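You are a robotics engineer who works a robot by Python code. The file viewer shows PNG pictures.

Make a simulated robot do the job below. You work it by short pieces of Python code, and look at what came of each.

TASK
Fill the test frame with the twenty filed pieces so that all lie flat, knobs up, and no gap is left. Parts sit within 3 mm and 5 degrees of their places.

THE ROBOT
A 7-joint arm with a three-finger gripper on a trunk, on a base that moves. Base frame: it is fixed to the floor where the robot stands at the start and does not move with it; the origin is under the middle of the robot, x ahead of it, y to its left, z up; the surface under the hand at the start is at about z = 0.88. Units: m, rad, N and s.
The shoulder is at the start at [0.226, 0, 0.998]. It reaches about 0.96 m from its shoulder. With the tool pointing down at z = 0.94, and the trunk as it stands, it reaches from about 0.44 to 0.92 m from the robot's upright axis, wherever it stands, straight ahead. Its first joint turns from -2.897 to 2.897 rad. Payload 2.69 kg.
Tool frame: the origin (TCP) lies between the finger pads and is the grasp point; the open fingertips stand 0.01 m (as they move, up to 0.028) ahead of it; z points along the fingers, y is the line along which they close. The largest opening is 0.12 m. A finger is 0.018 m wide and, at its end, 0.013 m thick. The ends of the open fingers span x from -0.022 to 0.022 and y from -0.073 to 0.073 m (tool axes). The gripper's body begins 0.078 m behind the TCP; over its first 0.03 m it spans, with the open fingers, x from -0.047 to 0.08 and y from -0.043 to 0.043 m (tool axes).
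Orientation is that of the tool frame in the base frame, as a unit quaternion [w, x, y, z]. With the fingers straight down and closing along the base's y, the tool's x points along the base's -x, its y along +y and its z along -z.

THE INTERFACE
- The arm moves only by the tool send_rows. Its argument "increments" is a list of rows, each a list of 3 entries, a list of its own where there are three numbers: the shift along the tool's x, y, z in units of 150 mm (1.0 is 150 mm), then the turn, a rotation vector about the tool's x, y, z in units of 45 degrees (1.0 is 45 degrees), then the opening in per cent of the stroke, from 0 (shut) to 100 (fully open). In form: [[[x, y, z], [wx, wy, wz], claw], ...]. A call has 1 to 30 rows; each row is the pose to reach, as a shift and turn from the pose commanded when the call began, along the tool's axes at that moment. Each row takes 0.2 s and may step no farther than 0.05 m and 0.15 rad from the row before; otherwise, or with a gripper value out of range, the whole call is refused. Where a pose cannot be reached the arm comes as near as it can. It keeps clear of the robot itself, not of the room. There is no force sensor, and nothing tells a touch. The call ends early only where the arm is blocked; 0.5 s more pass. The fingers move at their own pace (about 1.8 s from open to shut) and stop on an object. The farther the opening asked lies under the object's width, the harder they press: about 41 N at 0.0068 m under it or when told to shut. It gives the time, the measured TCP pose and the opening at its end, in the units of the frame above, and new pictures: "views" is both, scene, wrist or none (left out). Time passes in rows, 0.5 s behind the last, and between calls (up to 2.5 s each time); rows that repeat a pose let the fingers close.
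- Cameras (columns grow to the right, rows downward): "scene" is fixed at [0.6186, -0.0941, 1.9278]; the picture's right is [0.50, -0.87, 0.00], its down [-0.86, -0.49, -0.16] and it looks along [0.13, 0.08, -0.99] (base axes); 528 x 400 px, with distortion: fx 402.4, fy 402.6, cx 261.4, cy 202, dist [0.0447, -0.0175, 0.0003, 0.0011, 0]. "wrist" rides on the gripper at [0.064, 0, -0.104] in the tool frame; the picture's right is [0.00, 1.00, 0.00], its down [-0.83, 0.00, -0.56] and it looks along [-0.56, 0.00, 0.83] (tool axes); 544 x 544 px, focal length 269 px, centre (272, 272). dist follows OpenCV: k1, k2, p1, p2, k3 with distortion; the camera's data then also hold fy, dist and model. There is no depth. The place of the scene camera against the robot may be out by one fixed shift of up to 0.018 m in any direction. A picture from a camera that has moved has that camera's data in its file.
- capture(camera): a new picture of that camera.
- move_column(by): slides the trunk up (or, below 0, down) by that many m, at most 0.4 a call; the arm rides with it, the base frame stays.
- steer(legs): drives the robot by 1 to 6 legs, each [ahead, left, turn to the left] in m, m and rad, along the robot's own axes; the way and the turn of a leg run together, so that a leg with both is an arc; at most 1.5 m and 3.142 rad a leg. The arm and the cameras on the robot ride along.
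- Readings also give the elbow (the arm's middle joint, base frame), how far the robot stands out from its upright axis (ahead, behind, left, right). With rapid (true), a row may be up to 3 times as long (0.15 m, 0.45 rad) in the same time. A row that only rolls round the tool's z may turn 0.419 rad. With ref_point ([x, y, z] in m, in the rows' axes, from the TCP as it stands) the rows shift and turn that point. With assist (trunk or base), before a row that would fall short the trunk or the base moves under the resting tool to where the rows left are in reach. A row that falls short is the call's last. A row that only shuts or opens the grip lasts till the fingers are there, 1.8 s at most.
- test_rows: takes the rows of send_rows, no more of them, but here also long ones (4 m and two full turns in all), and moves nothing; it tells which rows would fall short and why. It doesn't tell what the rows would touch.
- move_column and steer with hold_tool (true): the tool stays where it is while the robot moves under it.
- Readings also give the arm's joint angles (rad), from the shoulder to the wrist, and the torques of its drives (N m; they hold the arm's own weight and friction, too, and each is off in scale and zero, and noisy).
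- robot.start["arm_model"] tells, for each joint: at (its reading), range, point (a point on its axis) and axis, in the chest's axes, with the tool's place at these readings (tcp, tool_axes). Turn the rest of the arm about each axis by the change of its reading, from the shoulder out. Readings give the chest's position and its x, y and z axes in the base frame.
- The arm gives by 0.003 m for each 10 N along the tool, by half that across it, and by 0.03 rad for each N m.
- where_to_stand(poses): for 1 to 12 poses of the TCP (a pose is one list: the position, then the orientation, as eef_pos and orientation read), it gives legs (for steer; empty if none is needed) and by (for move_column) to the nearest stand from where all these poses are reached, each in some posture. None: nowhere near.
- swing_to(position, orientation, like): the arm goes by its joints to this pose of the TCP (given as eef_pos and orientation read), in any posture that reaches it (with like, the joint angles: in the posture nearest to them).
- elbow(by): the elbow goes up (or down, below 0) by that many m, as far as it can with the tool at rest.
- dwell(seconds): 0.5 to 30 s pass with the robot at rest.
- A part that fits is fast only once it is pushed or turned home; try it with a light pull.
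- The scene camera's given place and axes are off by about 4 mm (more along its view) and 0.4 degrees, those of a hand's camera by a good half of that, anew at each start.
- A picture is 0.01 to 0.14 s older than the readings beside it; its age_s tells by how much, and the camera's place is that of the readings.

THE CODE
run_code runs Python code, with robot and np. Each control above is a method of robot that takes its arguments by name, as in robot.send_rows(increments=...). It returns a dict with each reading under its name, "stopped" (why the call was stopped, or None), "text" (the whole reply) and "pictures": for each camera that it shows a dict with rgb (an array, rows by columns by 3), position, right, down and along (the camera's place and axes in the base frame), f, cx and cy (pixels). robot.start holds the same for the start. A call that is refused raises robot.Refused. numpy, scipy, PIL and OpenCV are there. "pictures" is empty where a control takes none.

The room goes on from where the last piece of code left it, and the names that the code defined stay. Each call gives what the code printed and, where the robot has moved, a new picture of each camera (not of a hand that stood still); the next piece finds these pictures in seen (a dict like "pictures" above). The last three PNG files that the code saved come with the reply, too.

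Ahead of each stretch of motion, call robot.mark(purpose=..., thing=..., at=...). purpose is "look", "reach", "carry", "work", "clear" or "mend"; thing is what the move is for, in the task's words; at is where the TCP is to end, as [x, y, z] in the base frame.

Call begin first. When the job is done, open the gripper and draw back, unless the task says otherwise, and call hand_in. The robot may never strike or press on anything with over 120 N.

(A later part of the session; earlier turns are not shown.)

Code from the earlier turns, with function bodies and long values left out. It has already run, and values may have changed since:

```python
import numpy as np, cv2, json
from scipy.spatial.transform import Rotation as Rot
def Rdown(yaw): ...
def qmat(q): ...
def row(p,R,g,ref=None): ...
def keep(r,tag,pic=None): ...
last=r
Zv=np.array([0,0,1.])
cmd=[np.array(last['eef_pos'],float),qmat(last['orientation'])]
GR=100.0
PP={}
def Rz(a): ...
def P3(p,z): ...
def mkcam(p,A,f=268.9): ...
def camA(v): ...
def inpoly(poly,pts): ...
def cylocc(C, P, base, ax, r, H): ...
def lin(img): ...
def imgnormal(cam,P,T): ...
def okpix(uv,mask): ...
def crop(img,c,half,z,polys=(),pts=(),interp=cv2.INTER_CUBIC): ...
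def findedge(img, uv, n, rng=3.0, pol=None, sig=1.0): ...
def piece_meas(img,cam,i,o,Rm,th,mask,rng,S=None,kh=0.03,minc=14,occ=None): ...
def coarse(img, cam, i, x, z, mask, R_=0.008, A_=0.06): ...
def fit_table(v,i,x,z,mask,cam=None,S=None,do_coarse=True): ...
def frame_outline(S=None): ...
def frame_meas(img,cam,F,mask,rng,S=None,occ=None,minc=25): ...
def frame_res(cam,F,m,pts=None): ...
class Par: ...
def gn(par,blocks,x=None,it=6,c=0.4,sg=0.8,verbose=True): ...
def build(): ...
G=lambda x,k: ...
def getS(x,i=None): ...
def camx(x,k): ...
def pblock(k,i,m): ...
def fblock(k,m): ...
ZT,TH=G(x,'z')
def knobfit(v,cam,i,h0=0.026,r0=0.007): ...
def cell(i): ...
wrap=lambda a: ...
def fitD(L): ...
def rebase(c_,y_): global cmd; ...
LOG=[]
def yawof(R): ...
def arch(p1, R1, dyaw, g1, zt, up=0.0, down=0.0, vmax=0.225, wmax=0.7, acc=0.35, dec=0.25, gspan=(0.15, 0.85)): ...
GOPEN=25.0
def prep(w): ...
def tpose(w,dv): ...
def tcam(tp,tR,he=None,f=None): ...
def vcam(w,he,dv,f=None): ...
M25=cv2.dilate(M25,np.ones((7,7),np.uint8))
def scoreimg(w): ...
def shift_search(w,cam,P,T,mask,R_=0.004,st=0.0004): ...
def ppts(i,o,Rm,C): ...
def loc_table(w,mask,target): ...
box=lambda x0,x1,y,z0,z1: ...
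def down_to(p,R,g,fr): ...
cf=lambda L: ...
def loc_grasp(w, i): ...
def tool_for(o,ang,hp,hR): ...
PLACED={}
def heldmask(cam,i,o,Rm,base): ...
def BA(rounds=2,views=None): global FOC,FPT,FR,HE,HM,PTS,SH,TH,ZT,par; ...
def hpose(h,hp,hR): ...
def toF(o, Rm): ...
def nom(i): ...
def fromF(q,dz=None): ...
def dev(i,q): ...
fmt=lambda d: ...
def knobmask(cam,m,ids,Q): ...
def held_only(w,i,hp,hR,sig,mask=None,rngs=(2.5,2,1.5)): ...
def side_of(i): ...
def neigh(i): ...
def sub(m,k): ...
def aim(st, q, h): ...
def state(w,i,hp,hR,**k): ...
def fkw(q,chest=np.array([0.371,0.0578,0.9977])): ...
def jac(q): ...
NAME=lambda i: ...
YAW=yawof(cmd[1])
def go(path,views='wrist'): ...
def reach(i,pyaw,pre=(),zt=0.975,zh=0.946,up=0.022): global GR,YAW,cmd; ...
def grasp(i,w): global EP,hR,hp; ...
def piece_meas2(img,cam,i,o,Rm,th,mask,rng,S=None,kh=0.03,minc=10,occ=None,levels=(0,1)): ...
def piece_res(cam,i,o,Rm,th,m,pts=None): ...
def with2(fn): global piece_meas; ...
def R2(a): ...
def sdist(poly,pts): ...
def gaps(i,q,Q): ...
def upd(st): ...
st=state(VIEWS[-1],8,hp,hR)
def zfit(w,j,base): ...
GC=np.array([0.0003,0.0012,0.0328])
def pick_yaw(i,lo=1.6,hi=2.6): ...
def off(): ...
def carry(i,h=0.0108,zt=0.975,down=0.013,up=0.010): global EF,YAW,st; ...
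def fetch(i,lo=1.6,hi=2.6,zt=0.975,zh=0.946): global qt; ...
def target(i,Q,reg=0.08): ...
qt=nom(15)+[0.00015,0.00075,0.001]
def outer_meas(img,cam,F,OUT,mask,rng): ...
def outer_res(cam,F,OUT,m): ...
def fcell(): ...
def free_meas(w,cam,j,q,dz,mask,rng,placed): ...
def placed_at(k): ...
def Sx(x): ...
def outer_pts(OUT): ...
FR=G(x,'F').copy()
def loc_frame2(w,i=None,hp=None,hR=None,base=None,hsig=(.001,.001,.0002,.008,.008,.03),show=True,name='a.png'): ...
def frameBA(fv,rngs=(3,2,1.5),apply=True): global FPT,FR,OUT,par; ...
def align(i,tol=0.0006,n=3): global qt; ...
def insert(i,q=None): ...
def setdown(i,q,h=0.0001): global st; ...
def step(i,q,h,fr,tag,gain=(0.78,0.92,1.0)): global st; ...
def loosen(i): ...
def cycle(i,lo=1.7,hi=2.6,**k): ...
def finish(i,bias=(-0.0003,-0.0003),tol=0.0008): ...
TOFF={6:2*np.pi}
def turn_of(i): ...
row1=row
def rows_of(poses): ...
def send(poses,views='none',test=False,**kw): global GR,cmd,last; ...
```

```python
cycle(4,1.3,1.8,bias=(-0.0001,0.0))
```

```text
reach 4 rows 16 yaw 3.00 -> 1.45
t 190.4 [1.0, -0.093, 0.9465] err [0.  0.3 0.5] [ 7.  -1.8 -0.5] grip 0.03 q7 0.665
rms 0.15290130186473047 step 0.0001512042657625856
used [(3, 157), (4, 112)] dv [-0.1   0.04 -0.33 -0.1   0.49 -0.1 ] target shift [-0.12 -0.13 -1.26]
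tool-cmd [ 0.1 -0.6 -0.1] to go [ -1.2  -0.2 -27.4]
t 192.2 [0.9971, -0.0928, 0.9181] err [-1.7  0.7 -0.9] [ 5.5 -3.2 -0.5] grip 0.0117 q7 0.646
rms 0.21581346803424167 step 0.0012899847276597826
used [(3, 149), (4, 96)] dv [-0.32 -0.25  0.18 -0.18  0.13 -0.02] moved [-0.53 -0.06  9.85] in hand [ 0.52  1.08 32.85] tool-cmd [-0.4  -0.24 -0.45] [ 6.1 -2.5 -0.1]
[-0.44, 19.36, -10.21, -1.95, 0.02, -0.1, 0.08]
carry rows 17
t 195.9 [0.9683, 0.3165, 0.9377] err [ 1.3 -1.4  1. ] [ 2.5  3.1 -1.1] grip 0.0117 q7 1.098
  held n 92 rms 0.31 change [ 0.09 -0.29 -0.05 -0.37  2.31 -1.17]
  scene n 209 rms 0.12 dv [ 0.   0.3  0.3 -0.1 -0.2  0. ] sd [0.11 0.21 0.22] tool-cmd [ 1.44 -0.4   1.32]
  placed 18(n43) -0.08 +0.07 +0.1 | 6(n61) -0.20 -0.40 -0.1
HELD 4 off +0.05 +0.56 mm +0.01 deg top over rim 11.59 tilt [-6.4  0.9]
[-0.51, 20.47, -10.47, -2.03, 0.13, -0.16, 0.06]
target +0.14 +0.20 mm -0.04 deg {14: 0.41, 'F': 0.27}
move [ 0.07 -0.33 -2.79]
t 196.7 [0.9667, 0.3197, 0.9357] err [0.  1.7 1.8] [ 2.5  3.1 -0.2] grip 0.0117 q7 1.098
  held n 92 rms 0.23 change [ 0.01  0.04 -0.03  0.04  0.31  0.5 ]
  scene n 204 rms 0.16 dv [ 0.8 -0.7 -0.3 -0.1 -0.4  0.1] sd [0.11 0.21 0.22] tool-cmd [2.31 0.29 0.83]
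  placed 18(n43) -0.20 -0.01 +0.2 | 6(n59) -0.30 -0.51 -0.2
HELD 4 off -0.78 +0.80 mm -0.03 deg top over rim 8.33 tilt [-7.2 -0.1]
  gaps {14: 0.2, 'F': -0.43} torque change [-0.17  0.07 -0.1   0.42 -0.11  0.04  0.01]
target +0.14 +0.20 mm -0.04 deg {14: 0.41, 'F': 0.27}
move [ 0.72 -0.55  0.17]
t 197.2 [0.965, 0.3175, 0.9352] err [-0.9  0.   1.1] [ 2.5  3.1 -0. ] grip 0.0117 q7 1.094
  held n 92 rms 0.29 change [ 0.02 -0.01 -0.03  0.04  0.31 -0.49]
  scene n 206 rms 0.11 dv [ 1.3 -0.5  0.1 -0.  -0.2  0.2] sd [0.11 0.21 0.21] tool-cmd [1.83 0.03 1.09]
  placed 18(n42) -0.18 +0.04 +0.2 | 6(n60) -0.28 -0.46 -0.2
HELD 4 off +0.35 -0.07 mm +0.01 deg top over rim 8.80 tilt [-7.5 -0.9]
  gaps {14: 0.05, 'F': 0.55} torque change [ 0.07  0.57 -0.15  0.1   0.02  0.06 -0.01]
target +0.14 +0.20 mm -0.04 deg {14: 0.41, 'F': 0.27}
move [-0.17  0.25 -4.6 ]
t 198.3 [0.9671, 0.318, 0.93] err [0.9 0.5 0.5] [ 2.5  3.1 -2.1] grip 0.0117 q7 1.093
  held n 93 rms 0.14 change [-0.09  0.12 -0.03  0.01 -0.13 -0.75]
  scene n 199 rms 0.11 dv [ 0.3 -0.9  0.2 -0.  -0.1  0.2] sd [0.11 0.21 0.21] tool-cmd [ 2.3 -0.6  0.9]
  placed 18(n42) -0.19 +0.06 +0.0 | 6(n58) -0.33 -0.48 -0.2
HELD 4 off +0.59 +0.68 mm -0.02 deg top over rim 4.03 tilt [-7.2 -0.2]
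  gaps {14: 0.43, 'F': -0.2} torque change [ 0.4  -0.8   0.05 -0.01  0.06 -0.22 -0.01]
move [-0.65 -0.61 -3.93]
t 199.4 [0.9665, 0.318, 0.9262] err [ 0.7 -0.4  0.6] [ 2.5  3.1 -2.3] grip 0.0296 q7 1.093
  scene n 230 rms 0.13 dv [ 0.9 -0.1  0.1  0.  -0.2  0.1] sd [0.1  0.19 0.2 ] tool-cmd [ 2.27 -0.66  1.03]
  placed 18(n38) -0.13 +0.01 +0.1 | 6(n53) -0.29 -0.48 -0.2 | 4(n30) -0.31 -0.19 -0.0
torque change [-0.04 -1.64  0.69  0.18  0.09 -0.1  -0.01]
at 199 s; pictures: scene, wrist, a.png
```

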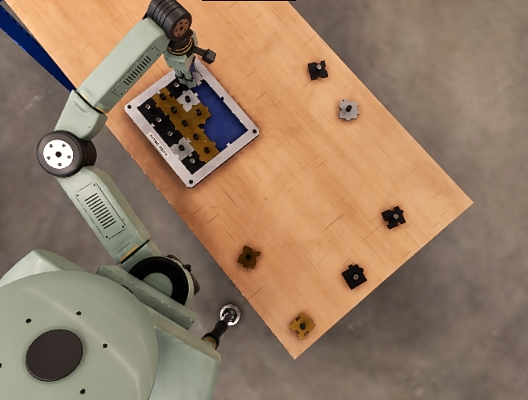

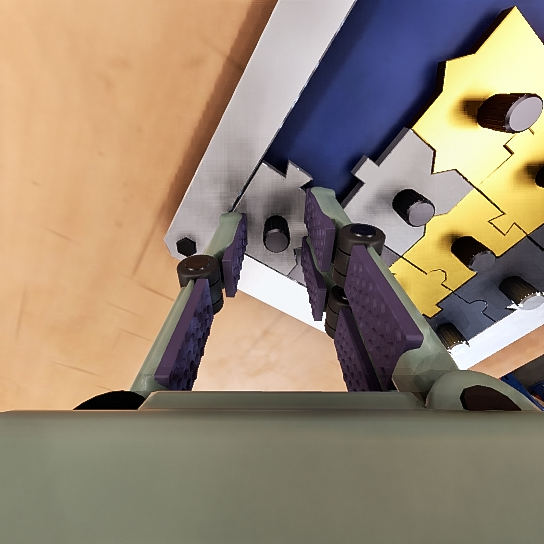

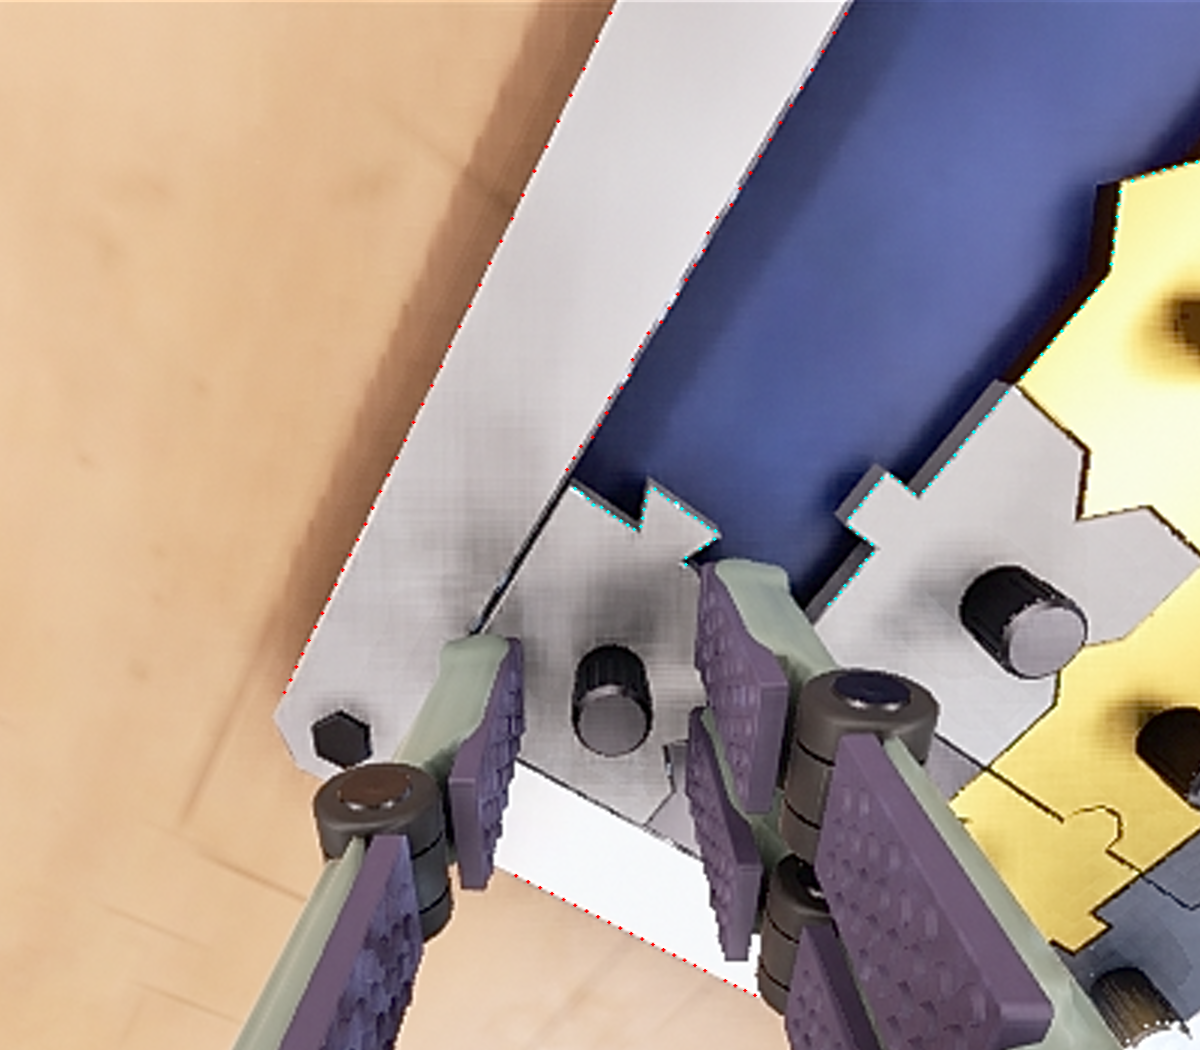

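```python
cycle(19,1.1,1.6,bias=(-0.0002,0.0))
```

```text
reach 19 rows 21 yaw 1.79 -> 1.49
t 204.0 [0.5398, -0.2661, 0.944] err [-2.1 -0.4 -2. ] [ 5.8  2.6 -0.9] grip 0.0296 q7 -0.789
rms 0.25426657462714364 step 0.007107041862322775
used [(17, 20), (19, 105)] dv [-0.26  0.39  0.1   0.02  0.2   0.25] target shift [-0.14  0.07 -3.9 ]
tool-cmd [-1.   0.3 -1.7] to go [  0.6  -0.9 -25.9]
t 205.9 [0.5428, -0.2671, 0.9202] err [ 0.3 -0.5 -0.3] [ 5.8  2.6 -0.9] grip 0.0117 q7 -0.794
rms 0.36726035990549066 step 0.01044103333521309
used [(19, 77)] dv [ 0.01 -0.05  0.38 -0.06  0.01  0.  ] moved [ 1.86 -0.37 -7.26] in hand [-0.15  1.34 34.79] tool-cmd [ 1.12 -0.57 -0.09] [ 4.6  2.9 -0. ]
[-0.13, 12.3, -8.12, -3.93, 0.16, -0.09, 0.06]
carry rows 23
t 210.9 [0.9507, 0.2721, 0.9399] err [ 0.4 -0.1  1.6] [ 4.1 -1.9 -1.8] grip 0.0117 q7 1.395
  held n 73 rms 0.32 change [-0.    0.04 -0.06 -0.26 -1.96  7.71]
  scene n 237 rms 0.18 dv [ 0.6 -0.7  0.1 -0.3 -0.2 -0.1] sd [0.09 0.13 0.19] tool-cmd [ 1.59 -0.8   1.13]
  placed 7(n25) -0.12 -0.35 +0.3 | 6(n78) -0.44 -0.47 -0.2
HELD 19 off +0.06 +0.24 mm -0.55 deg top over rim 11.04 tilt [ 1.5 -2.1]
[0.16, 18.61, -10.38, -2.57, 0.08, -0.07, 0.11]
target -0.22 -0.00 mm +0.16 deg {18: 0.4, 4: 0.2, 'F': 0.42}
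move [-0.24 -0.22 -6.84]
t 212.0 [0.9515, 0.2719, 0.9321] err [ 1.4 -0.6  0.6] [ 5.6 -0.6 -2.9] grip 0.0117 q7 1.381
  held n 73 rms 0.62 change [ 0.1  -0.57 -0.06  0.03 -0.26 -1.46]
  scene n 234 rms 0.16 dv [ 0.2  0.4 -0.1 -0.1 -0.2  0.2] sd [0.09 0.13 0.18] tool-cmd [ 1.78 -0.26  1.01]
  placed 7(n25) -0.20 -0.36 +0.3 | 6(n78) -0.51 -0.46 -0.2
HELD 19 off -0.74 +0.61 mm +0.24 deg top over rim 4.14 tilt [ 2.1 -2.6]
  gaps {18: -0.04, 4: -0.14, 'F': -0.22} torque change [ 0.    0.36 -0.14  0.68 -0.01 -0.11 -0.04]
move [ 0.47 -0.61 -4.04]
t 213.1 [0.95, 0.2725, 0.9287] err [0.6 0.2 1.3] [ 4.1 -1.8  1.9] grip 0.0297 q7 1.374
  scene n 246 rms 0.17 dv [ 0.3 -0.6 -0.4 -0.3 -0.3 -0.1] sd [0.09 0.12 0.17] tool-cmd [ 0.89 -1.06  1.15]
  placed 7(n25) -0.14 -0.36 +0.2 | 6(n75) -0.46 -0.45 -0.2 | 19(n33) +0.52 -0.41 -0.2
torque change [-0.3  -0.48  0.25  0.43 -0.05 -0.01  0.  ]
at 213 s; pictures: scene, wrist, a.png
```

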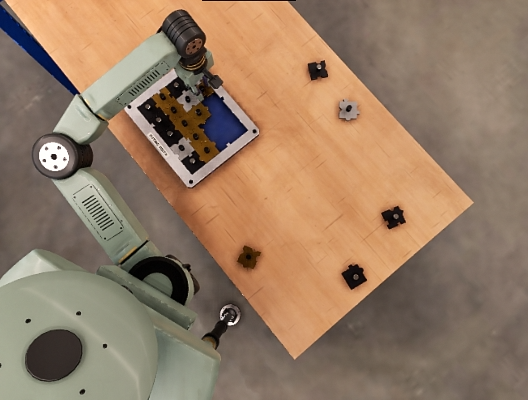

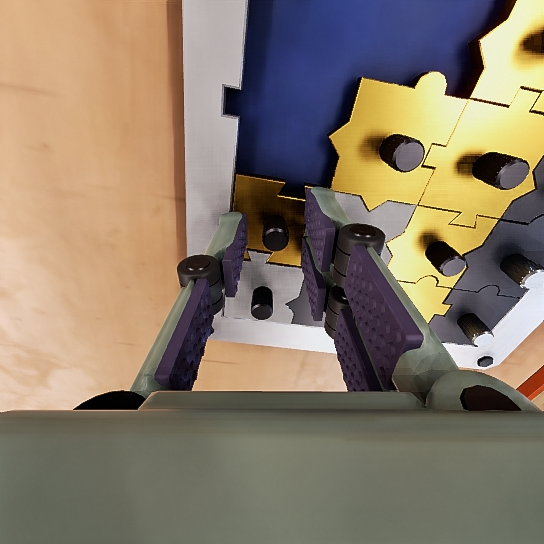

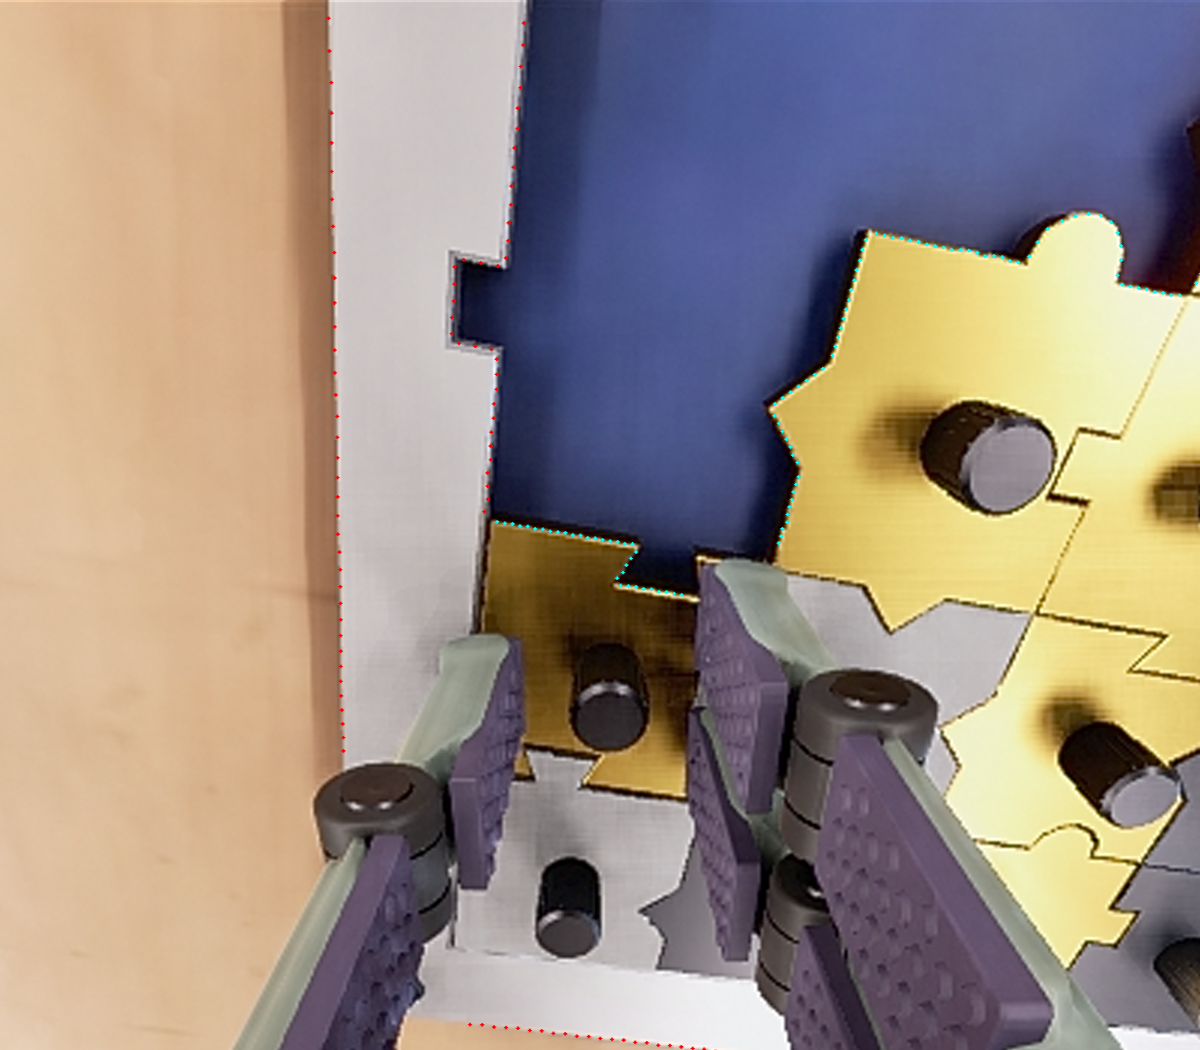

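```python
cycle(3,1.3,1.9,bias=(-0.0002,0.0),tol=0.0007)
```

```text
reach 3 rows 14 yaw 1.36 -> 0.87
t 216.4 [1.103, -0.102, 0.945] err [-0.4 -1.3 -1. ] [ 1.1  7.1 -0.8] grip 0.0297 q7 1.566
rms 0.1702276300234273 step 0.00019610401914508152
used [(3, 107)] dv [ 0.16 -0.3   0.55  0.07 -0.02  0.05] target shift [-0.01  0.02 -1.27]
tool-cmd [ 0.3 -1.1 -0.4] to go [ -0.8   1.  -27.2]
t 218.3 [1.1016, -0.0995, 0.9197] err [-1.   0.2  0.5] [ 1.   2.7 -0.8] grip 0.0109 q7 1.536
rms 0.14632036142130572 step 5.211614960154372e-05
used [(3, 95)] dv [-0.03 -0.02 -0.11 -0.02  0.04  0.  ] moved [-0.46  1.04 -3.43] in hand [ 0.01  1.09 33.21] tool-cmd [-0.47 -0.19 -0.38] [ 0.4  3.  -0.2]
[-0.85, 23.71, -8.56, -1.07, 0.05, -0.14, 0.05]
carry rows 16
t 221.8 [0.9326, 0.2271, 0.9376] err [-0.6 -0.8  1. ] [2.8 2.9 1.5] grip 0.0109 q7 1.021
  held n 94 rms 0.19 change [ 0.    0.03  0.01  0.66 -0.36 -1.32]
  scene n 258 rms 0.14 dv [ 0.7  0.3 -0.5 -0.4 -0.2  0.1] sd [0.08 0.11 0.16] tool-cmd [ 1.33 -0.96  0.54]
  placed 7(n40) +0.01 -0.42 +0.4 | 0(n33) -0.46 -0.56 +0.2 | 6(n35) -0.34 -0.39 -0.4
HELD 3 off +0.28 -0.05 mm +0.12 deg top over rim 10.28 tilt [ 3.6 -0.8]
[-0.43, 17.27, -10.76, -2.41, 0.11, -0.2, 0.08]
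target +0.31 -0.09 mm +0.16 deg {19: 0.11, 6: 0.18, 'F': 0.2}
move [ 0.02 -0.03 -6.08]
t 223.0 [0.9328, 0.2273, 0.9323] err [-0.3 -0.6  1.7] [1.4 1.4 0.8] grip 0.0109 q7 1.019
  held n 94 rms 0.18 change [-0.02 -0.02 -0.    0.37 -0.59  0.68]
  scene n 238 rms 0.14 dv [ 0.6  0.1 -0.4 -0.4 -0.3 -0.3] sd [0.08 0.13 0.17] tool-cmd [ 1.66 -0.85  1.28]
  placed 7(n40) +0.15 -0.47 +0.5 | 0(n29) -0.48 -0.54 +0.1 | 6(n37) -0.33 -0.37 -0.4
HELD 3 off +0.08 +0.20 mm +0.12 deg top over rim 4.95 tilt [ 3.7 -1.1]
  gaps {19: -0.1, 6: 0.56, 'F': 0.22} torque change [ 0.12 -0.18  0.05  0.17 -0.02  0.03  0.  ]
move [-0.19 -0.23 -4.85]
t 224.1 [0.9329, 0.2287, 0.9274] err [-0.1  0.6  1.7] [ 0.   0.  -0.9] grip 0.0295 q7 1.019
  scene n 231 rms 0.15 dv [ 0.4  0.1 -0.5 -0.3 -0.2  0.1] sd [0.08 0.14 0.17] tool-cmd [ 1.4  -0.4   0.65]
  placed 7(n40) +0.16 -0.49 +0.5 | 0(n24) -0.49 -0.57 +0.1 | 6(n32) -0.36 -0.32 -0.5 | 3(n23) -0.34 -0.55 +0.1
torque change [ 0.12 -0.38  0.73 -0.03 -0.09  0.12  0.03]
at 224 s; pictures: scene, wrist, a.png
```

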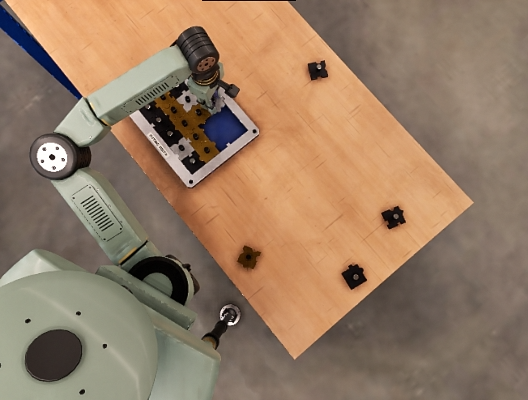

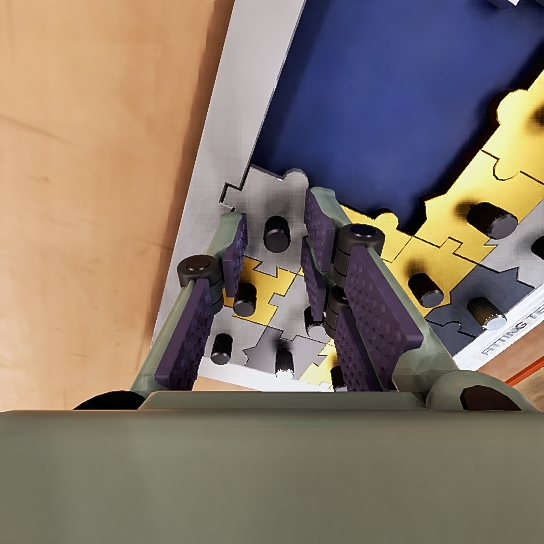

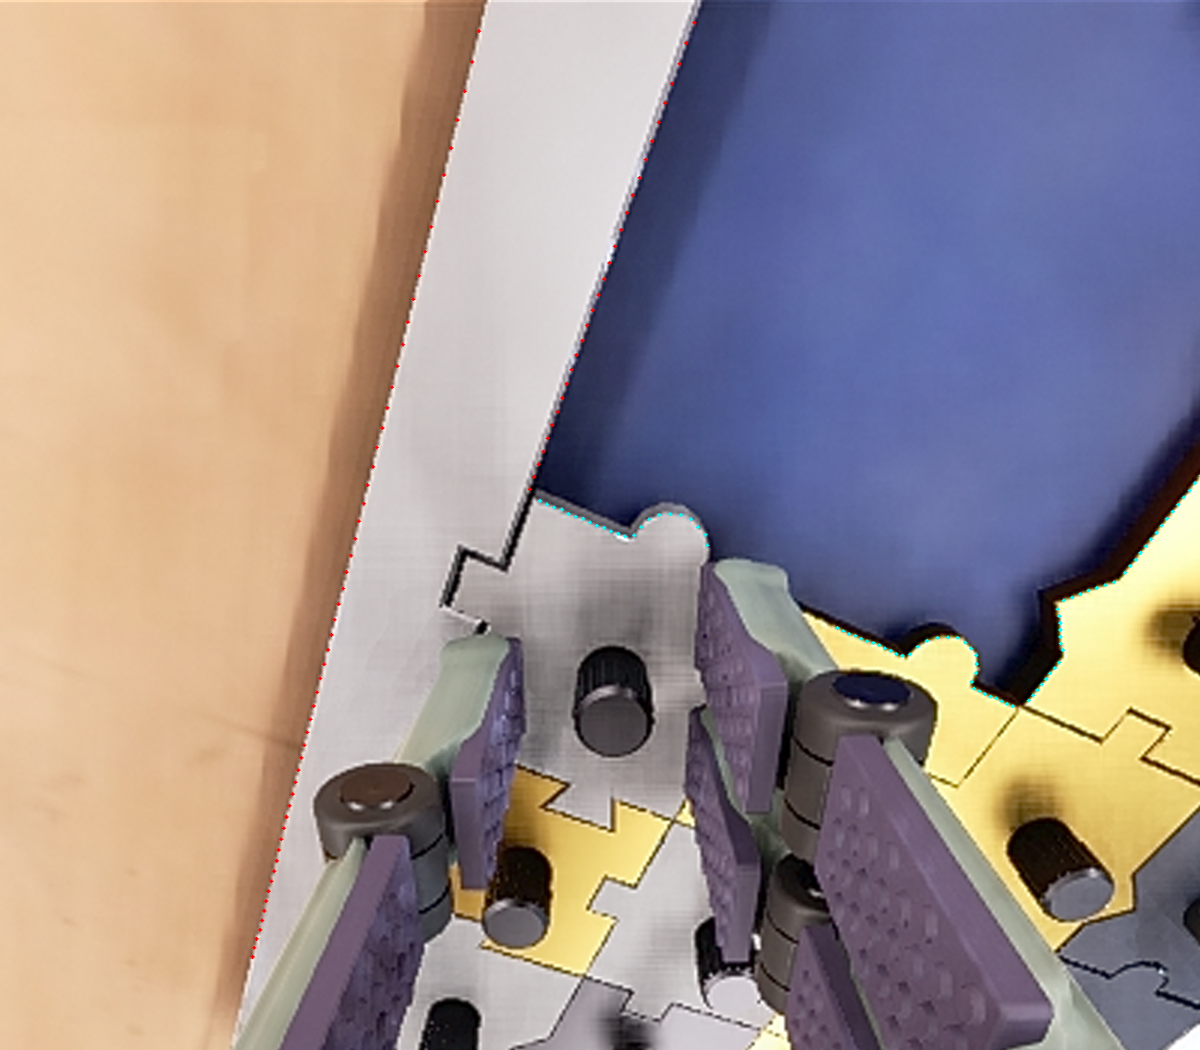

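```python
cycle(1,0.4,0.9,bias=(-0.0002,0.0001))
```

```text
reach 1 rows 15 yaw 1.60 -> 3.05
t 227.6 [1.1629, 0.0289, 0.9467] err [-0.5  0.1  0.7] [ 2.2  3.9 -9.3] grip 0.0295 q7 -0.175
rms 0.18123237756856692 step 0.00018775049401285833
used [(1, 98)] dv [-0.38 -0.23 -0.79 -0.   -0.06  0.03] target shift [ 0.03  0.02 -0.7 ]
tool-cmd [-0.3 -0.3 -0.7] to go [  0.2  -0.4 -26.8]
t 229.4 [1.1634, 0.0268, 0.9193] err [-0.2 -1.5 -0.3] [6.1 1.7 0.7] grip 0.0111 q7 -0.232
rms 0.13256579520812992 step 6.353958410659358e-05
used [(1, 75)] dv [ 0.03 -0.   -0.56 -0.03 -0.05  0.  ] moved [  0.35  -0.12 -11.23] in hand [ 0.03  1.19 33.58] tool-cmd [ 0.27 -0.51 -0.36] [5.9 1.9 1. ]
[0.14, 26.52, -5.43, -2.53, 0.03, -0.03, 0.11]
carry rows 25
t 234.8 [0.9157, 0.1825, 0.9386] err [-0.1  0.6  1.3] [5.5 3.2 0.6] grip 0.0111 q7 2.068
  held n 114 rms 0.15 change [ 0.01  0.09  0.01  0.1  -1.32  6.87]
  scene n 237 rms 0.11 dv [ 1.  -0.8  0.3 -0.1 -0.1 -0.1] sd [0.1  0.09 0.18] tool-cmd [ 1.28 -0.27  1.69]
  placed 7(n40) +0.10 -0.48 +0.4 | 0(n24) -0.43 -0.60 +0.2 | 6(n38) -0.11 -0.51 -0.2
HELD 1 off -0.67 -0.38 mm -0.37 deg top over rim 11.70 tilt [6.5 8.6]
[0.27, 16.16, -10.06, -2.39, 0.18, -0.17, 0.03]
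target +0.62 -0.44 mm +0.14 deg {3: 0.44, 'F': 0.87}
move [ 1.   -0.05 -2.9 ]
t 235.6 [0.9168, 0.1794, 0.9346] err [ 1.3 -1.6  0.2] [ 5.5  3.2 -3.9] grip 0.0111 q7 2.054
  held n 111 rms 0.11 change [ 0.   -0.    0.    0.01 -0.09 -0.24]
  scene n 233 rms 0.11 dv [ 0.8 -0.1 -0.  -0.1 -0.1  0.3] sd [0.1  0.09 0.18] tool-cmd [ 1.64 -1.32  0.58]
  placed 7(n40) +0.01 -0.46 +0.2 | 0(n24) -0.43 -0.62 +0.1 | 6(n37) -0.16 -0.43 -0.2
HELD 1 off +1.22 +0.24 mm +0.05 deg top over rim 7.69 tilt [5.9 9.5]
  gaps {3: -0.11, 'F': 0.22} torque change [-0.37  0.44 -0.36 -0.37 -0.11  0.12  0.04]
target +0.62 -0.44 mm +0.14 deg {3: 0.44, 'F': 0.87}
move [-0.47 -0.63  0.81]
t 235.9 [0.9156, 0.1818, 0.9348] err [ 0.6  0.2 -0.4] [ 5.4  3.2 -1.7] grip 0.0111 q7 2.056
  held n 113 rms 0.13 change [-0.   -0.    0.01 -0.07 -0.08 -0.08]
  scene n 235 rms 0.12 dv [ 0.5 -0.6  0.2 -0.2 -0.1 -0. ] sd [0.1  0.09 0.18] tool-cmd [ 1.71 -1.08  0.12]
  placed 7(n40) +0.06 -0.44 +0.3 | 0(n24) -0.39 -0.60 +0.2 | 6(n38) -0.13 -0.59 -0.2
HELD 1 off +0.49 -0.40 mm +0.15 deg top over rim 8.04 tilt [6.4 9.1]
  gaps {3: 0.38, 'F': 0.82} torque change [-0.53  0.07 -0.29  0.48 -0.1   0.    0.08]
target +0.62 -0.44 mm +0.14 deg {3: 0.44, 'F': 0.87}
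move [ 0.1  -0.04 -3.84]
t 237.0 [0.9155, 0.1814, 0.9315] err [ 0.6 -0.2  0.2] [ 2.   0.4 -1.4] grip 0.0111 q7 2.054
  held n 110 rms 0.15 change [-0.05 -0.05 -0.04  0.25 -0.49  1.75]
  scene n 236 rms 0.13 dv [ 0.2 -0.6  0.6  0.2 -0.1 -0.1] sd [0.1  0.09 0.17] tool-cmd [ 0.46 -0.8   1.35]
  placed 7(n40) +0.08 -0.47 +0.3 | 0(n25) -0.40 -0.63 +0.1 | 6(n36) -0.07 -0.54 -0.1
HELD 1 off +0.81 -1.57 mm +0.00 deg top over rim 5.46 tilt [5.6 6.4]
  gaps {3: -0.54, 'F': 2.05} torque change [ 0.04 -0.69  0.62 -0.21  0.13  0.01 -0.1 ]
move [-0.82  1.54 -5.36]
t 238.0 [0.9171, 0.1821, 0.9264] err [0.4 0.3 0.4] [ 3.1  4.8 -2.1] grip 0.0295 q7 2.056
  scene n 313 rms 0.14 dv [ 0.8 -0.9  0.2  0.  -0.2  0. ] sd [0.09 0.09 0.16] tool-cmd [ 1.36 -0.77  0.82]
  placed 7(n40) -0.02 -0.45 +0.3 | 0(n21) -0.42 -0.61 +0.2 | 6(n32) -0.16 -0.57 -0.2 | 1(n75) -0.42 +0.48 -0.0
torque change [ 0.18 -0.71  0.86  0.02  0.07 -0.01 -0.05]
at 238 s; pictures: scene, wrist, a.png
```

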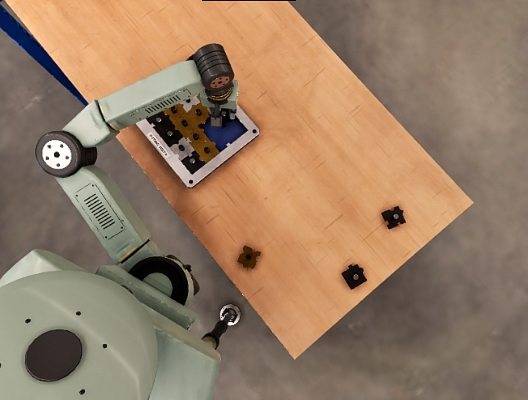

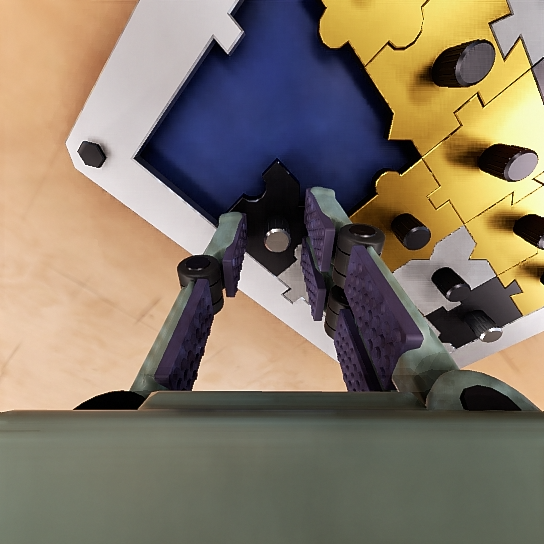

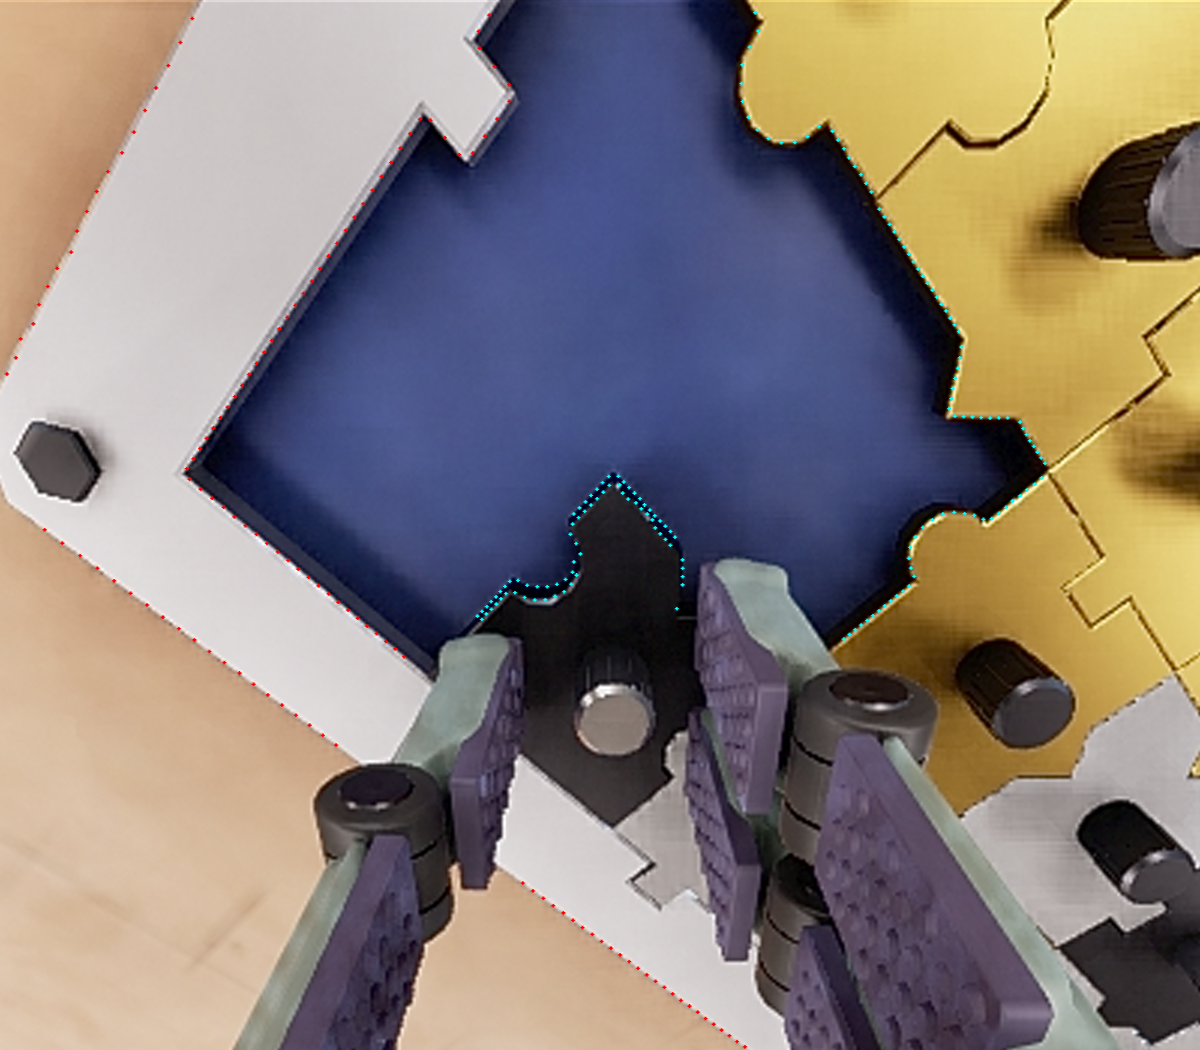

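```python
i=16; y1=1.6-turn_of(i); R1=Rdown(y1); SHIFT=np.array([-0.072,0.01,0])
ph=np.array([PP[i][0],PP[i][1],0.946])-(R1@GC)*[1,1,0]; pm=ph-SHIFT; pm[2]=0.968
path=arch(pm,R1,y1-YAW,GOPEN,0.975,up=0.022,down=0.0); print(len(path),y1)
robot.mark(purpose='reach',thing=NAME(i),at=[float(ph[0]),float(ph[1]),0.919])
r0=go(path,views='none'); YAW=y1
r1=robot.steer(legs=[[float(SHIFT[0]),float(SHIFT[1]),0.0]]); print(r1['text']); last=r1
Rd=qmat(r1['orientation'])@qmat(r0['orientation']).T
cmd=[cmd[0]+np.array(r1['eef_pos'])-np.array(r0['eef_pos']),Rz(Rot.from_matrix(Rd).as_rotvec()[2])@cmd[1]]
print(cmd[0],ph,send(down_to(ph,R1,GOPEN,[0.3,0.75,1.0])+[(ph-0.028*Zv,R1,GOPEN)],test=True))
```

```text
15 -1.0905292256004953
t 241.5 [0.6924, -0.0741, 0.9694] err [-0.2  1.3  1.4] [ 7.9 -2.4  1.1] grip 0.0295 q7 2.475
time_s: 242.9
eef_pos: [0.619, -0.067, 0.9681]
orientation: [-0.001, 0.519, 0.855, 0.001]
grip_width: 0.0295
joint angles: [-0.778, 1.883, 0.96, 2.386, 0.908, 1.726, 2.477]
joint torques: [-0.89, 10.43, -7.14, -4.9, 0.0, 0.02, 0.14]
elbow: [0.6591, 0.2844, 1.1252]
trunk travel left (down, up): [-0.575, 0.038]
robot x, y, heading: [0.1699, 0.0652, 0.005]
stands out: [0.56, 0.306, 0.306, 0.306]
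chest position: [0.2971, 0.0677, 0.9984]
chest axes: [[1.0, 0.004, -0.0002], [-0.004, 1.0, 0.0], [0.0002, 0.0, 1.0]]
[ 0.61921743 -0.06828707  0.9667    ] [ 0.62061743 -0.06538707  0.946     ] every row is in reach
at 243 s; pictures: scene, wrist
```

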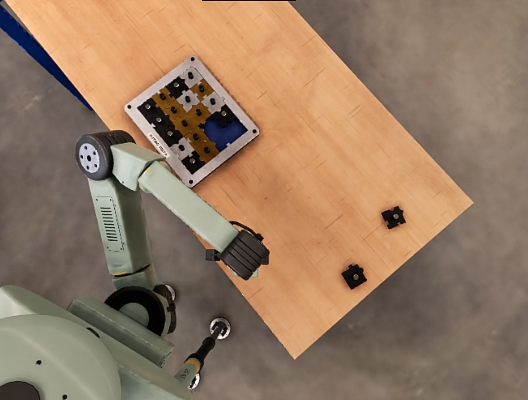

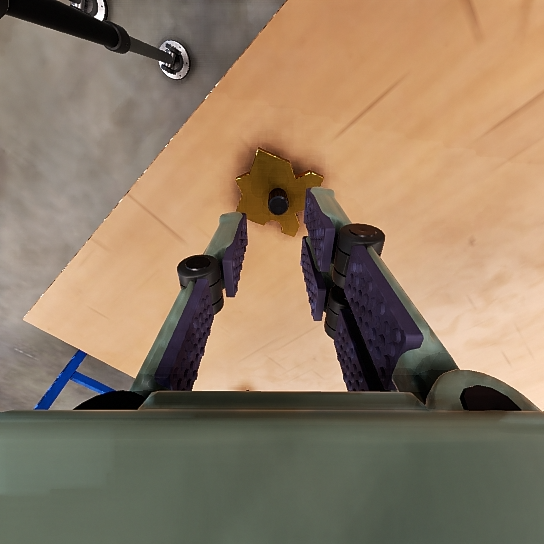

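```python
w=prep(keep(last,'hover16',seen['wrist']))
(tp,tR),q=loc_table(w,M25,16); d=np.array([q[0],q[1],ZT])-(tp+tR@GC); print(np.round(d*1e3,1))
assert np.linalg.norm(d[:2])<0.007
pg=cmd[0]+d+0.0015*Zv
r=go(down_to(pg,cmd[1],GOPEN,[0.14,0.45,0.78,0.96,1.0])+[(pg,cmd[1],0.0)]); w=prep(keep(r,'grasp16')); assert 0.009<r['grip_width']<0.015
hp,hR=loc_grasp(w,16)
w=carry(16,h=0.012); upd(st); qt=target(16,PLACED)
ok=finish(16,bias=(-0.0003,0.0),tol=0.0007)
if ok: loosen(16)
```

```text
rms 0.3237253141018568 step 0.01422989414638439
used [(16, 121)] dv [-0.13  0.36 -0.53  0.08  0.02 -0.03] target shift [ 0.01 -0.03  0.7 ]
[  1.6   0.6 -49.5]
t 245.8 [0.6202, -0.0653, 0.9211] err [-0.6  2.4  2.4] [ 2.7  0.7 -1.6] grip 0.0114 q7 2.463
rms 0.36668700198711585 step 0.006279603242231759
used [(16, 76)] dv [-0.02  0.03 -0.27 -0.    0.01  0.  ] moved [ 0.55  0.62 -4.6 ] in hand [-0.05  1.23 35.01] tool-cmd [0.15 3.14 1.94] [ 3.1  0.4 -0.3]
carry rows 26
t 251.3 [0.8724, 0.2025, 0.9409] err [0.9 2.8 1.5] [ 4.3 -1.3 -0.7] grip 0.0114 q7 0.979
  held n 76 rms 0.16 change [ 0.05 -0.17 -0.01  3.02 -1.67  1.85]
  scene n 308 rms 0.15 dv [ 1.2 -0.2  0.6 -0.1 -0.4 -0.3] sd [0.1  0.08 0.16] tool-cmd [1.87 2.68 2.44]
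  placed 0(n38) -0.34 -0.60 +0.1 | 1(n69) -0.45 +0.55 +0.0
HELD 16 off -3.53 -0.50 mm -0.17 deg top over rim 13.22 tilt [11.2 -2.9]
[0.12, 16.69, -10.19, -3.59, 0.01, -0.07, 0.14]
target +0.12 -0.39 mm +0.27 deg {1: 0.74, 6: 0.2, 7: 0.18}
move [ 2.85  0.1  -4.42]
t 252.2 [0.8703, 0.2002, 0.9369] err [-0.3  3.2  1.9] [ 7.2 -4.1  0.2] grip 0.0114 q7 0.962
  held n 76 rms 0.19 change [-0.01  0.02  0.    0.36 -0.24 -0.92]
  scene n 312 rms 0.12 dv [ 0.1 -0.2  0.4 -0.2 -0.2  0. ] sd [0.1  0.07 0.15] tool-cmd [1.   2.64 3.03]
  placed 0(n38) -0.26 -0.58 +0.1 | 1(n68) -0.47 +0.56 +0.0
HELD 16 off -0.40 -1.19 mm +0.42 deg top over rim 9.39 tilt [13.3 -3.7]
  gaps {1: 1.6, 6: -0.42, 7: -0.31} torque change [ 0.03 -0.06 -0.13  0.14  0.11 -0.11 -0.04]
target +0.12 -0.39 mm +0.27 deg {1: 0.73, 6: 0.2, 7: 0.18}
move [ 0.41  0.74 -0.89]
t 252.6 [0.8721, 0.1984, 0.9383] err [0.9 2.  4.2] [ 7.1 -4.1  2.9] grip 0.0114 q7 0.96
  held n 76 rms 0.15 change [ 0.    0.02 -0.    0.3  -0.27 -0.73]
  scene n 312 rms 0.16 dv [-0.5  0.8 -0.7 -0.2 -0.3  0.1] sd [0.09 0.07 0.16] tool-cmd [1.15 2.27 3.16]
  placed 0(n37) -0.26 -0.70 +0.1 | 1(n67) -0.52 +0.53 +0.0
HELD 16 off +0.32 -0.20 mm +0.40 deg top over rim 8.63 tilt [13.3 -3.9]
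  gaps {1: 0.43, 6: 0.1, 7: 0.12} torque change [-0.25  0.42  0.14 -0.15  0.04  0.08 -0.05]
target +0.12 -0.40 mm +0.27 deg {1: 0.68, 6: 0.2, 7: 0.18}
move [-0.15 -0.18 -4.43]
t 253.7 [0.8705, 0.1977, 0.9323] err [-0.5  1.1  2.6] [ 5.8 -5.6  5.3] grip 0.0114 q7 0.956
  held n 76 rms 0.14 change [ 0.01  0.03  0.    0.14 -0.1  -0.49]
  scene n 303 rms 0.14 dv [ 0.3  0.2  0.2 -0.1 -0.3 -0.4] sd [0.09 0.07 0.15] tool-cmd [1.11 1.72 2.89]
  placed 0(n37) -0.24 -0.64 +0.1 | 1(n65) -0.53 +0.53 +0.0
HELD 16 off +0.67 -0.17 mm +0.43 deg top over rim 3.92 tilt [15.1 -6.3]
  gaps {1: 0.16, 6: 0.14, 7: -0.11} torque change [-0.12 -0.69  0.24  0.74 -0.37  0.16 -0.02]
move [-0.93  0.05 -3.82]
t 254.8 [0.8721, 0.1994, 0.9291] err [0.7 2.  3.2] [ 5.7 -2.7  0. ] grip 0.0295 q7 0.967
  scene n 316 rms 0.16 dv [ 0.   0.4  0.  -0.2 -0.3  0.2] sd [0.09 0.07 0.15] tool-cmd [1.55 2.2  3.26]
  placed 0(n34) -0.27 -0.64 +0.0 | 1(n65) -0.48 +0.55 -0.0 | 16(n24) -0.28 +0.10 +0.2
torque change [-0.19 -0.14  0.29  0.46 -0.1   0.01  0.05]
at 255 s; pictures: scene, wrist, a.png
```

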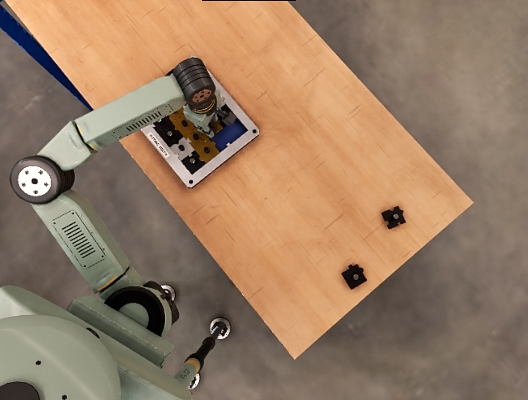

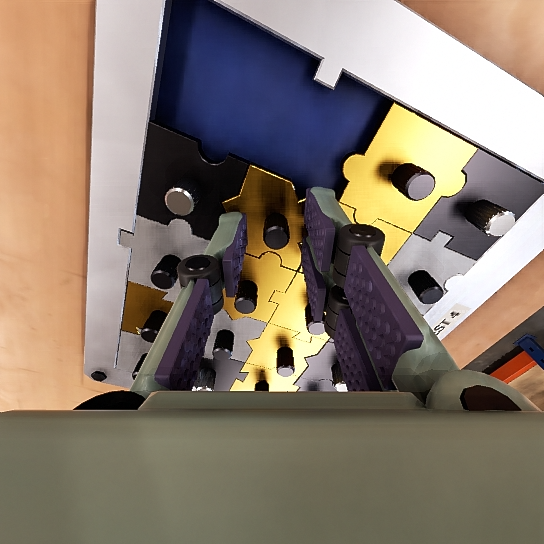

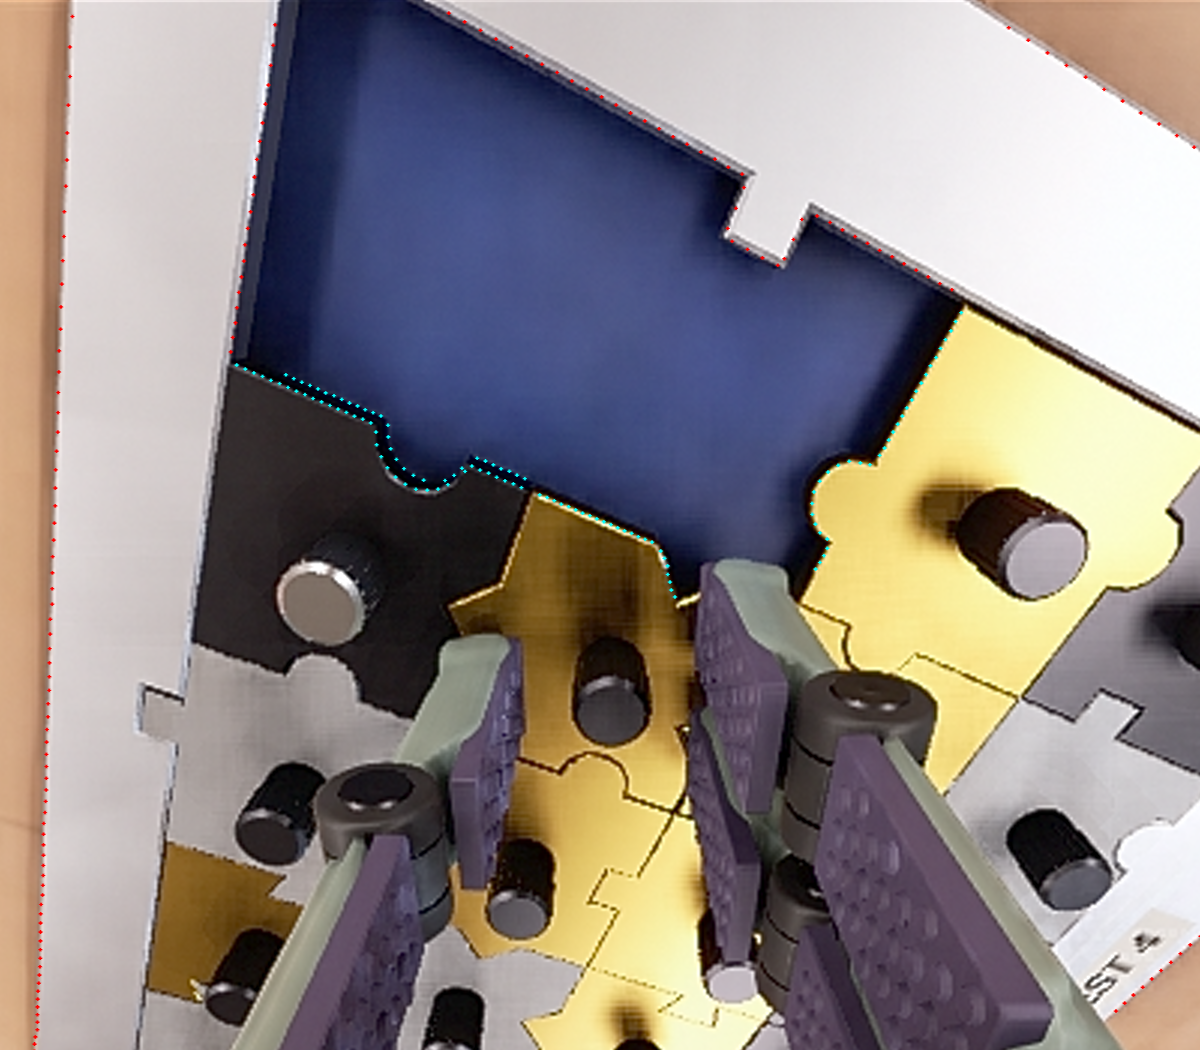

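```python
EF=np.array([0.0014,0.0022,0.0026]); EP=np.array([-0.0005,0.0022,0.001])
cycle(12,2.6,3.0,bias=(0.0,-0.0002),tol=0.0007)
```

```text
reach 12 rows 17 yaw 1.60 -> 0.93
t 258.7 [0.9029, -0.3404, 0.9459] err [ 1.7  4.3 -0.1] [5.4 2.7 2.6] grip 0.0295 q7 1.068
rms 0.22946258100360106 step 0.00015857708330925999
used [(12, 99)] dv [-0.37 -0.28 -0.51 -0.02  0.02  0.01] target shift [ 0.03  0.02 -0.27]
tool-cmd [ 1.6  3.4 -0.5] to go [ -1.9  -1.4 -27.1]
t 260.5 [0.9008, -0.3419, 0.9182] err [ 1.5  4.2 -1.1] [3.6 1.8 1.7] grip 0.0112 q7 1.038
rms 0.17708461045051627 step 0.00017062855751092665
used [(12, 86)] dv [-0.02 -0.02 -0.23  0.    0.01  0.  ] moved [ 0.54  0.8  -1.54] in hand [ 0.04  1.14 33.08] tool-cmd [ 1.82  4.03 -0.57] [5.1 2.2 2.2]
[-0.93, 24.38, -8.3, -1.79, 0.1, -0.18, 0.04]
carry rows 21
t 265.0 [0.8551, 0.1558, 0.9381] err [1.5 2.8 3.2] [8.6 2.6 0.3] grip 0.0112 q7 -0.365
  held n 120 rms 0.29 change [ 0.03  0.18 -0.07  0.36 -1.48 -2.05]
  scene n 197 rms 0.17 dv [-0.8  0.4 -0.6 -0.3 -0.1 -0.1] sd [0.09 0.12 0.22] tool-cmd [1.54 3.11 2.55]
  placed 1(n51) -0.45 +0.63 -0.2
HELD 12 off -0.96 -0.48 mm +0.12 deg top over rim 10.81 tilt [11.7  4.4]
[-0.23, 15.82, -10.21, -3.1, 0.1, -0.19, 0.07]
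target -0.11 +0.11 mm -0.18 deg {16: 0.44, 0: 0.33, 'F': 0.39}
move [ 0.66  0.54 -2.01]
t 265.7 [0.855, 0.1548, 0.936] err [1.1 2.6 3.1] [8.6 2.6 5.7] grip 0.0112 q7 -0.37
  held n 108 rms 0.29 change [ 0.03 -0.11 -0.03 -0.07 -0.07 -1.76]
  scene n 199 rms 0.17 dv [-0.6  0.1 -0.8 -0.4 -0.1 -0.2] sd [0.09 0.12 0.22] tool-cmd [0.97 2.44 2.9 ]
  placed 1(n56) -0.49 +0.65 -0.3
HELD 12 off +0.41 -0.20 mm +0.24 deg top over rim 9.18 tilt [11.8  4.4]
  gaps {16: 0.54, 0: -0.42, 'F': -0.03} torque change [-0.09 -0.38  0.23  0.14  0.08 -0.02  0.02]
target -0.11 +0.11 mm -0.18 deg {16: 0.44, 0: 0.33, 'F': 0.39}
move [-0.41  0.29 -0.68]
t 266.1 [0.8539, 0.1537, 0.9352] err [-0.4  1.2  2.9] [6.6 2.9 4.8] grip 0.0112 q7 -0.361
  held n 110 rms 0.31 change [ 0.02 -0.05 -0.04 -0.17  0.09 -0.14]
  scene n 195 rms 0.15 dv [-0.1  0.2 -0.5 -0.2 -0.1 -0. ] sd [0.09 0.12 0.21] tool-cmd [0.68 2.38 2.62]
  placed 1(n52) -0.52 +0.76 -0.4
HELD 12 off +0.17 -0.16 mm -0.19 deg top over rim 8.26 tilt [9.7 4.3]
  gaps {16: 0.47, 0: 0.01, 'F': 0.21} torque change [ 0.3   0.47 -0.44 -0.1  -0.08  0.15  0.04]
target -0.11 +0.11 mm -0.18 deg {16: 0.44, 0: 0.33, 'F': 0.39}
move [-0.23  0.24 -4.06]
t 267.3 [0.8562, 0.1546, 0.9309] err [1.6 2.  2.7] [6.6 2.9 2.8] grip 0.0112 q7 -0.361
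  held n 106 rms 0.35 change [ 0.   -0.14 -0.02 -0.26 -0.11 -0.96]
  scene n 171 rms 0.17 dv [-0.8  0.5 -0.2 -0.1  0.   0.1] sd [0.08 0.12 0.25] tool-cmd [1.18 2.59 2.92]
  placed 1(n52) -0.52 +0.77 -0.4
HELD 12 off -0.59 +0.49 mm -0.29 deg top over rim 4.53 tilt [10.5  4.2]
  gaps {16: -0.11, 0: 0.07, 'F': 0.04} torque change [-0.57 -0.19  0.5   0.22  0.02 -0.15 -0.05]
move [ 0.56 -0.67 -4.43]
t 268.4 [0.8542, 0.1548, 0.9256] err [0.4 2.5 1.8] [4.3 1.3 0.7] grip 0.0294 q7 -0.367
  scene n 229 rms 0.20 dv [-1.3 -0.2 -0.2 -0.2  0.1 -0. ] sd [0.07 0.12 0.27] tool-cmd [0.36 2.65 2.18]
  placed 1(n58) -0.35 +0.14 -0.4 | 12(n67) +0.36 -0.63 -0.3
torque change [-0.29  0.28  0.47 -0.15 -0.07 -0.01 -0.03]
at 268 s; pictures: scene, wrist, a.png
```

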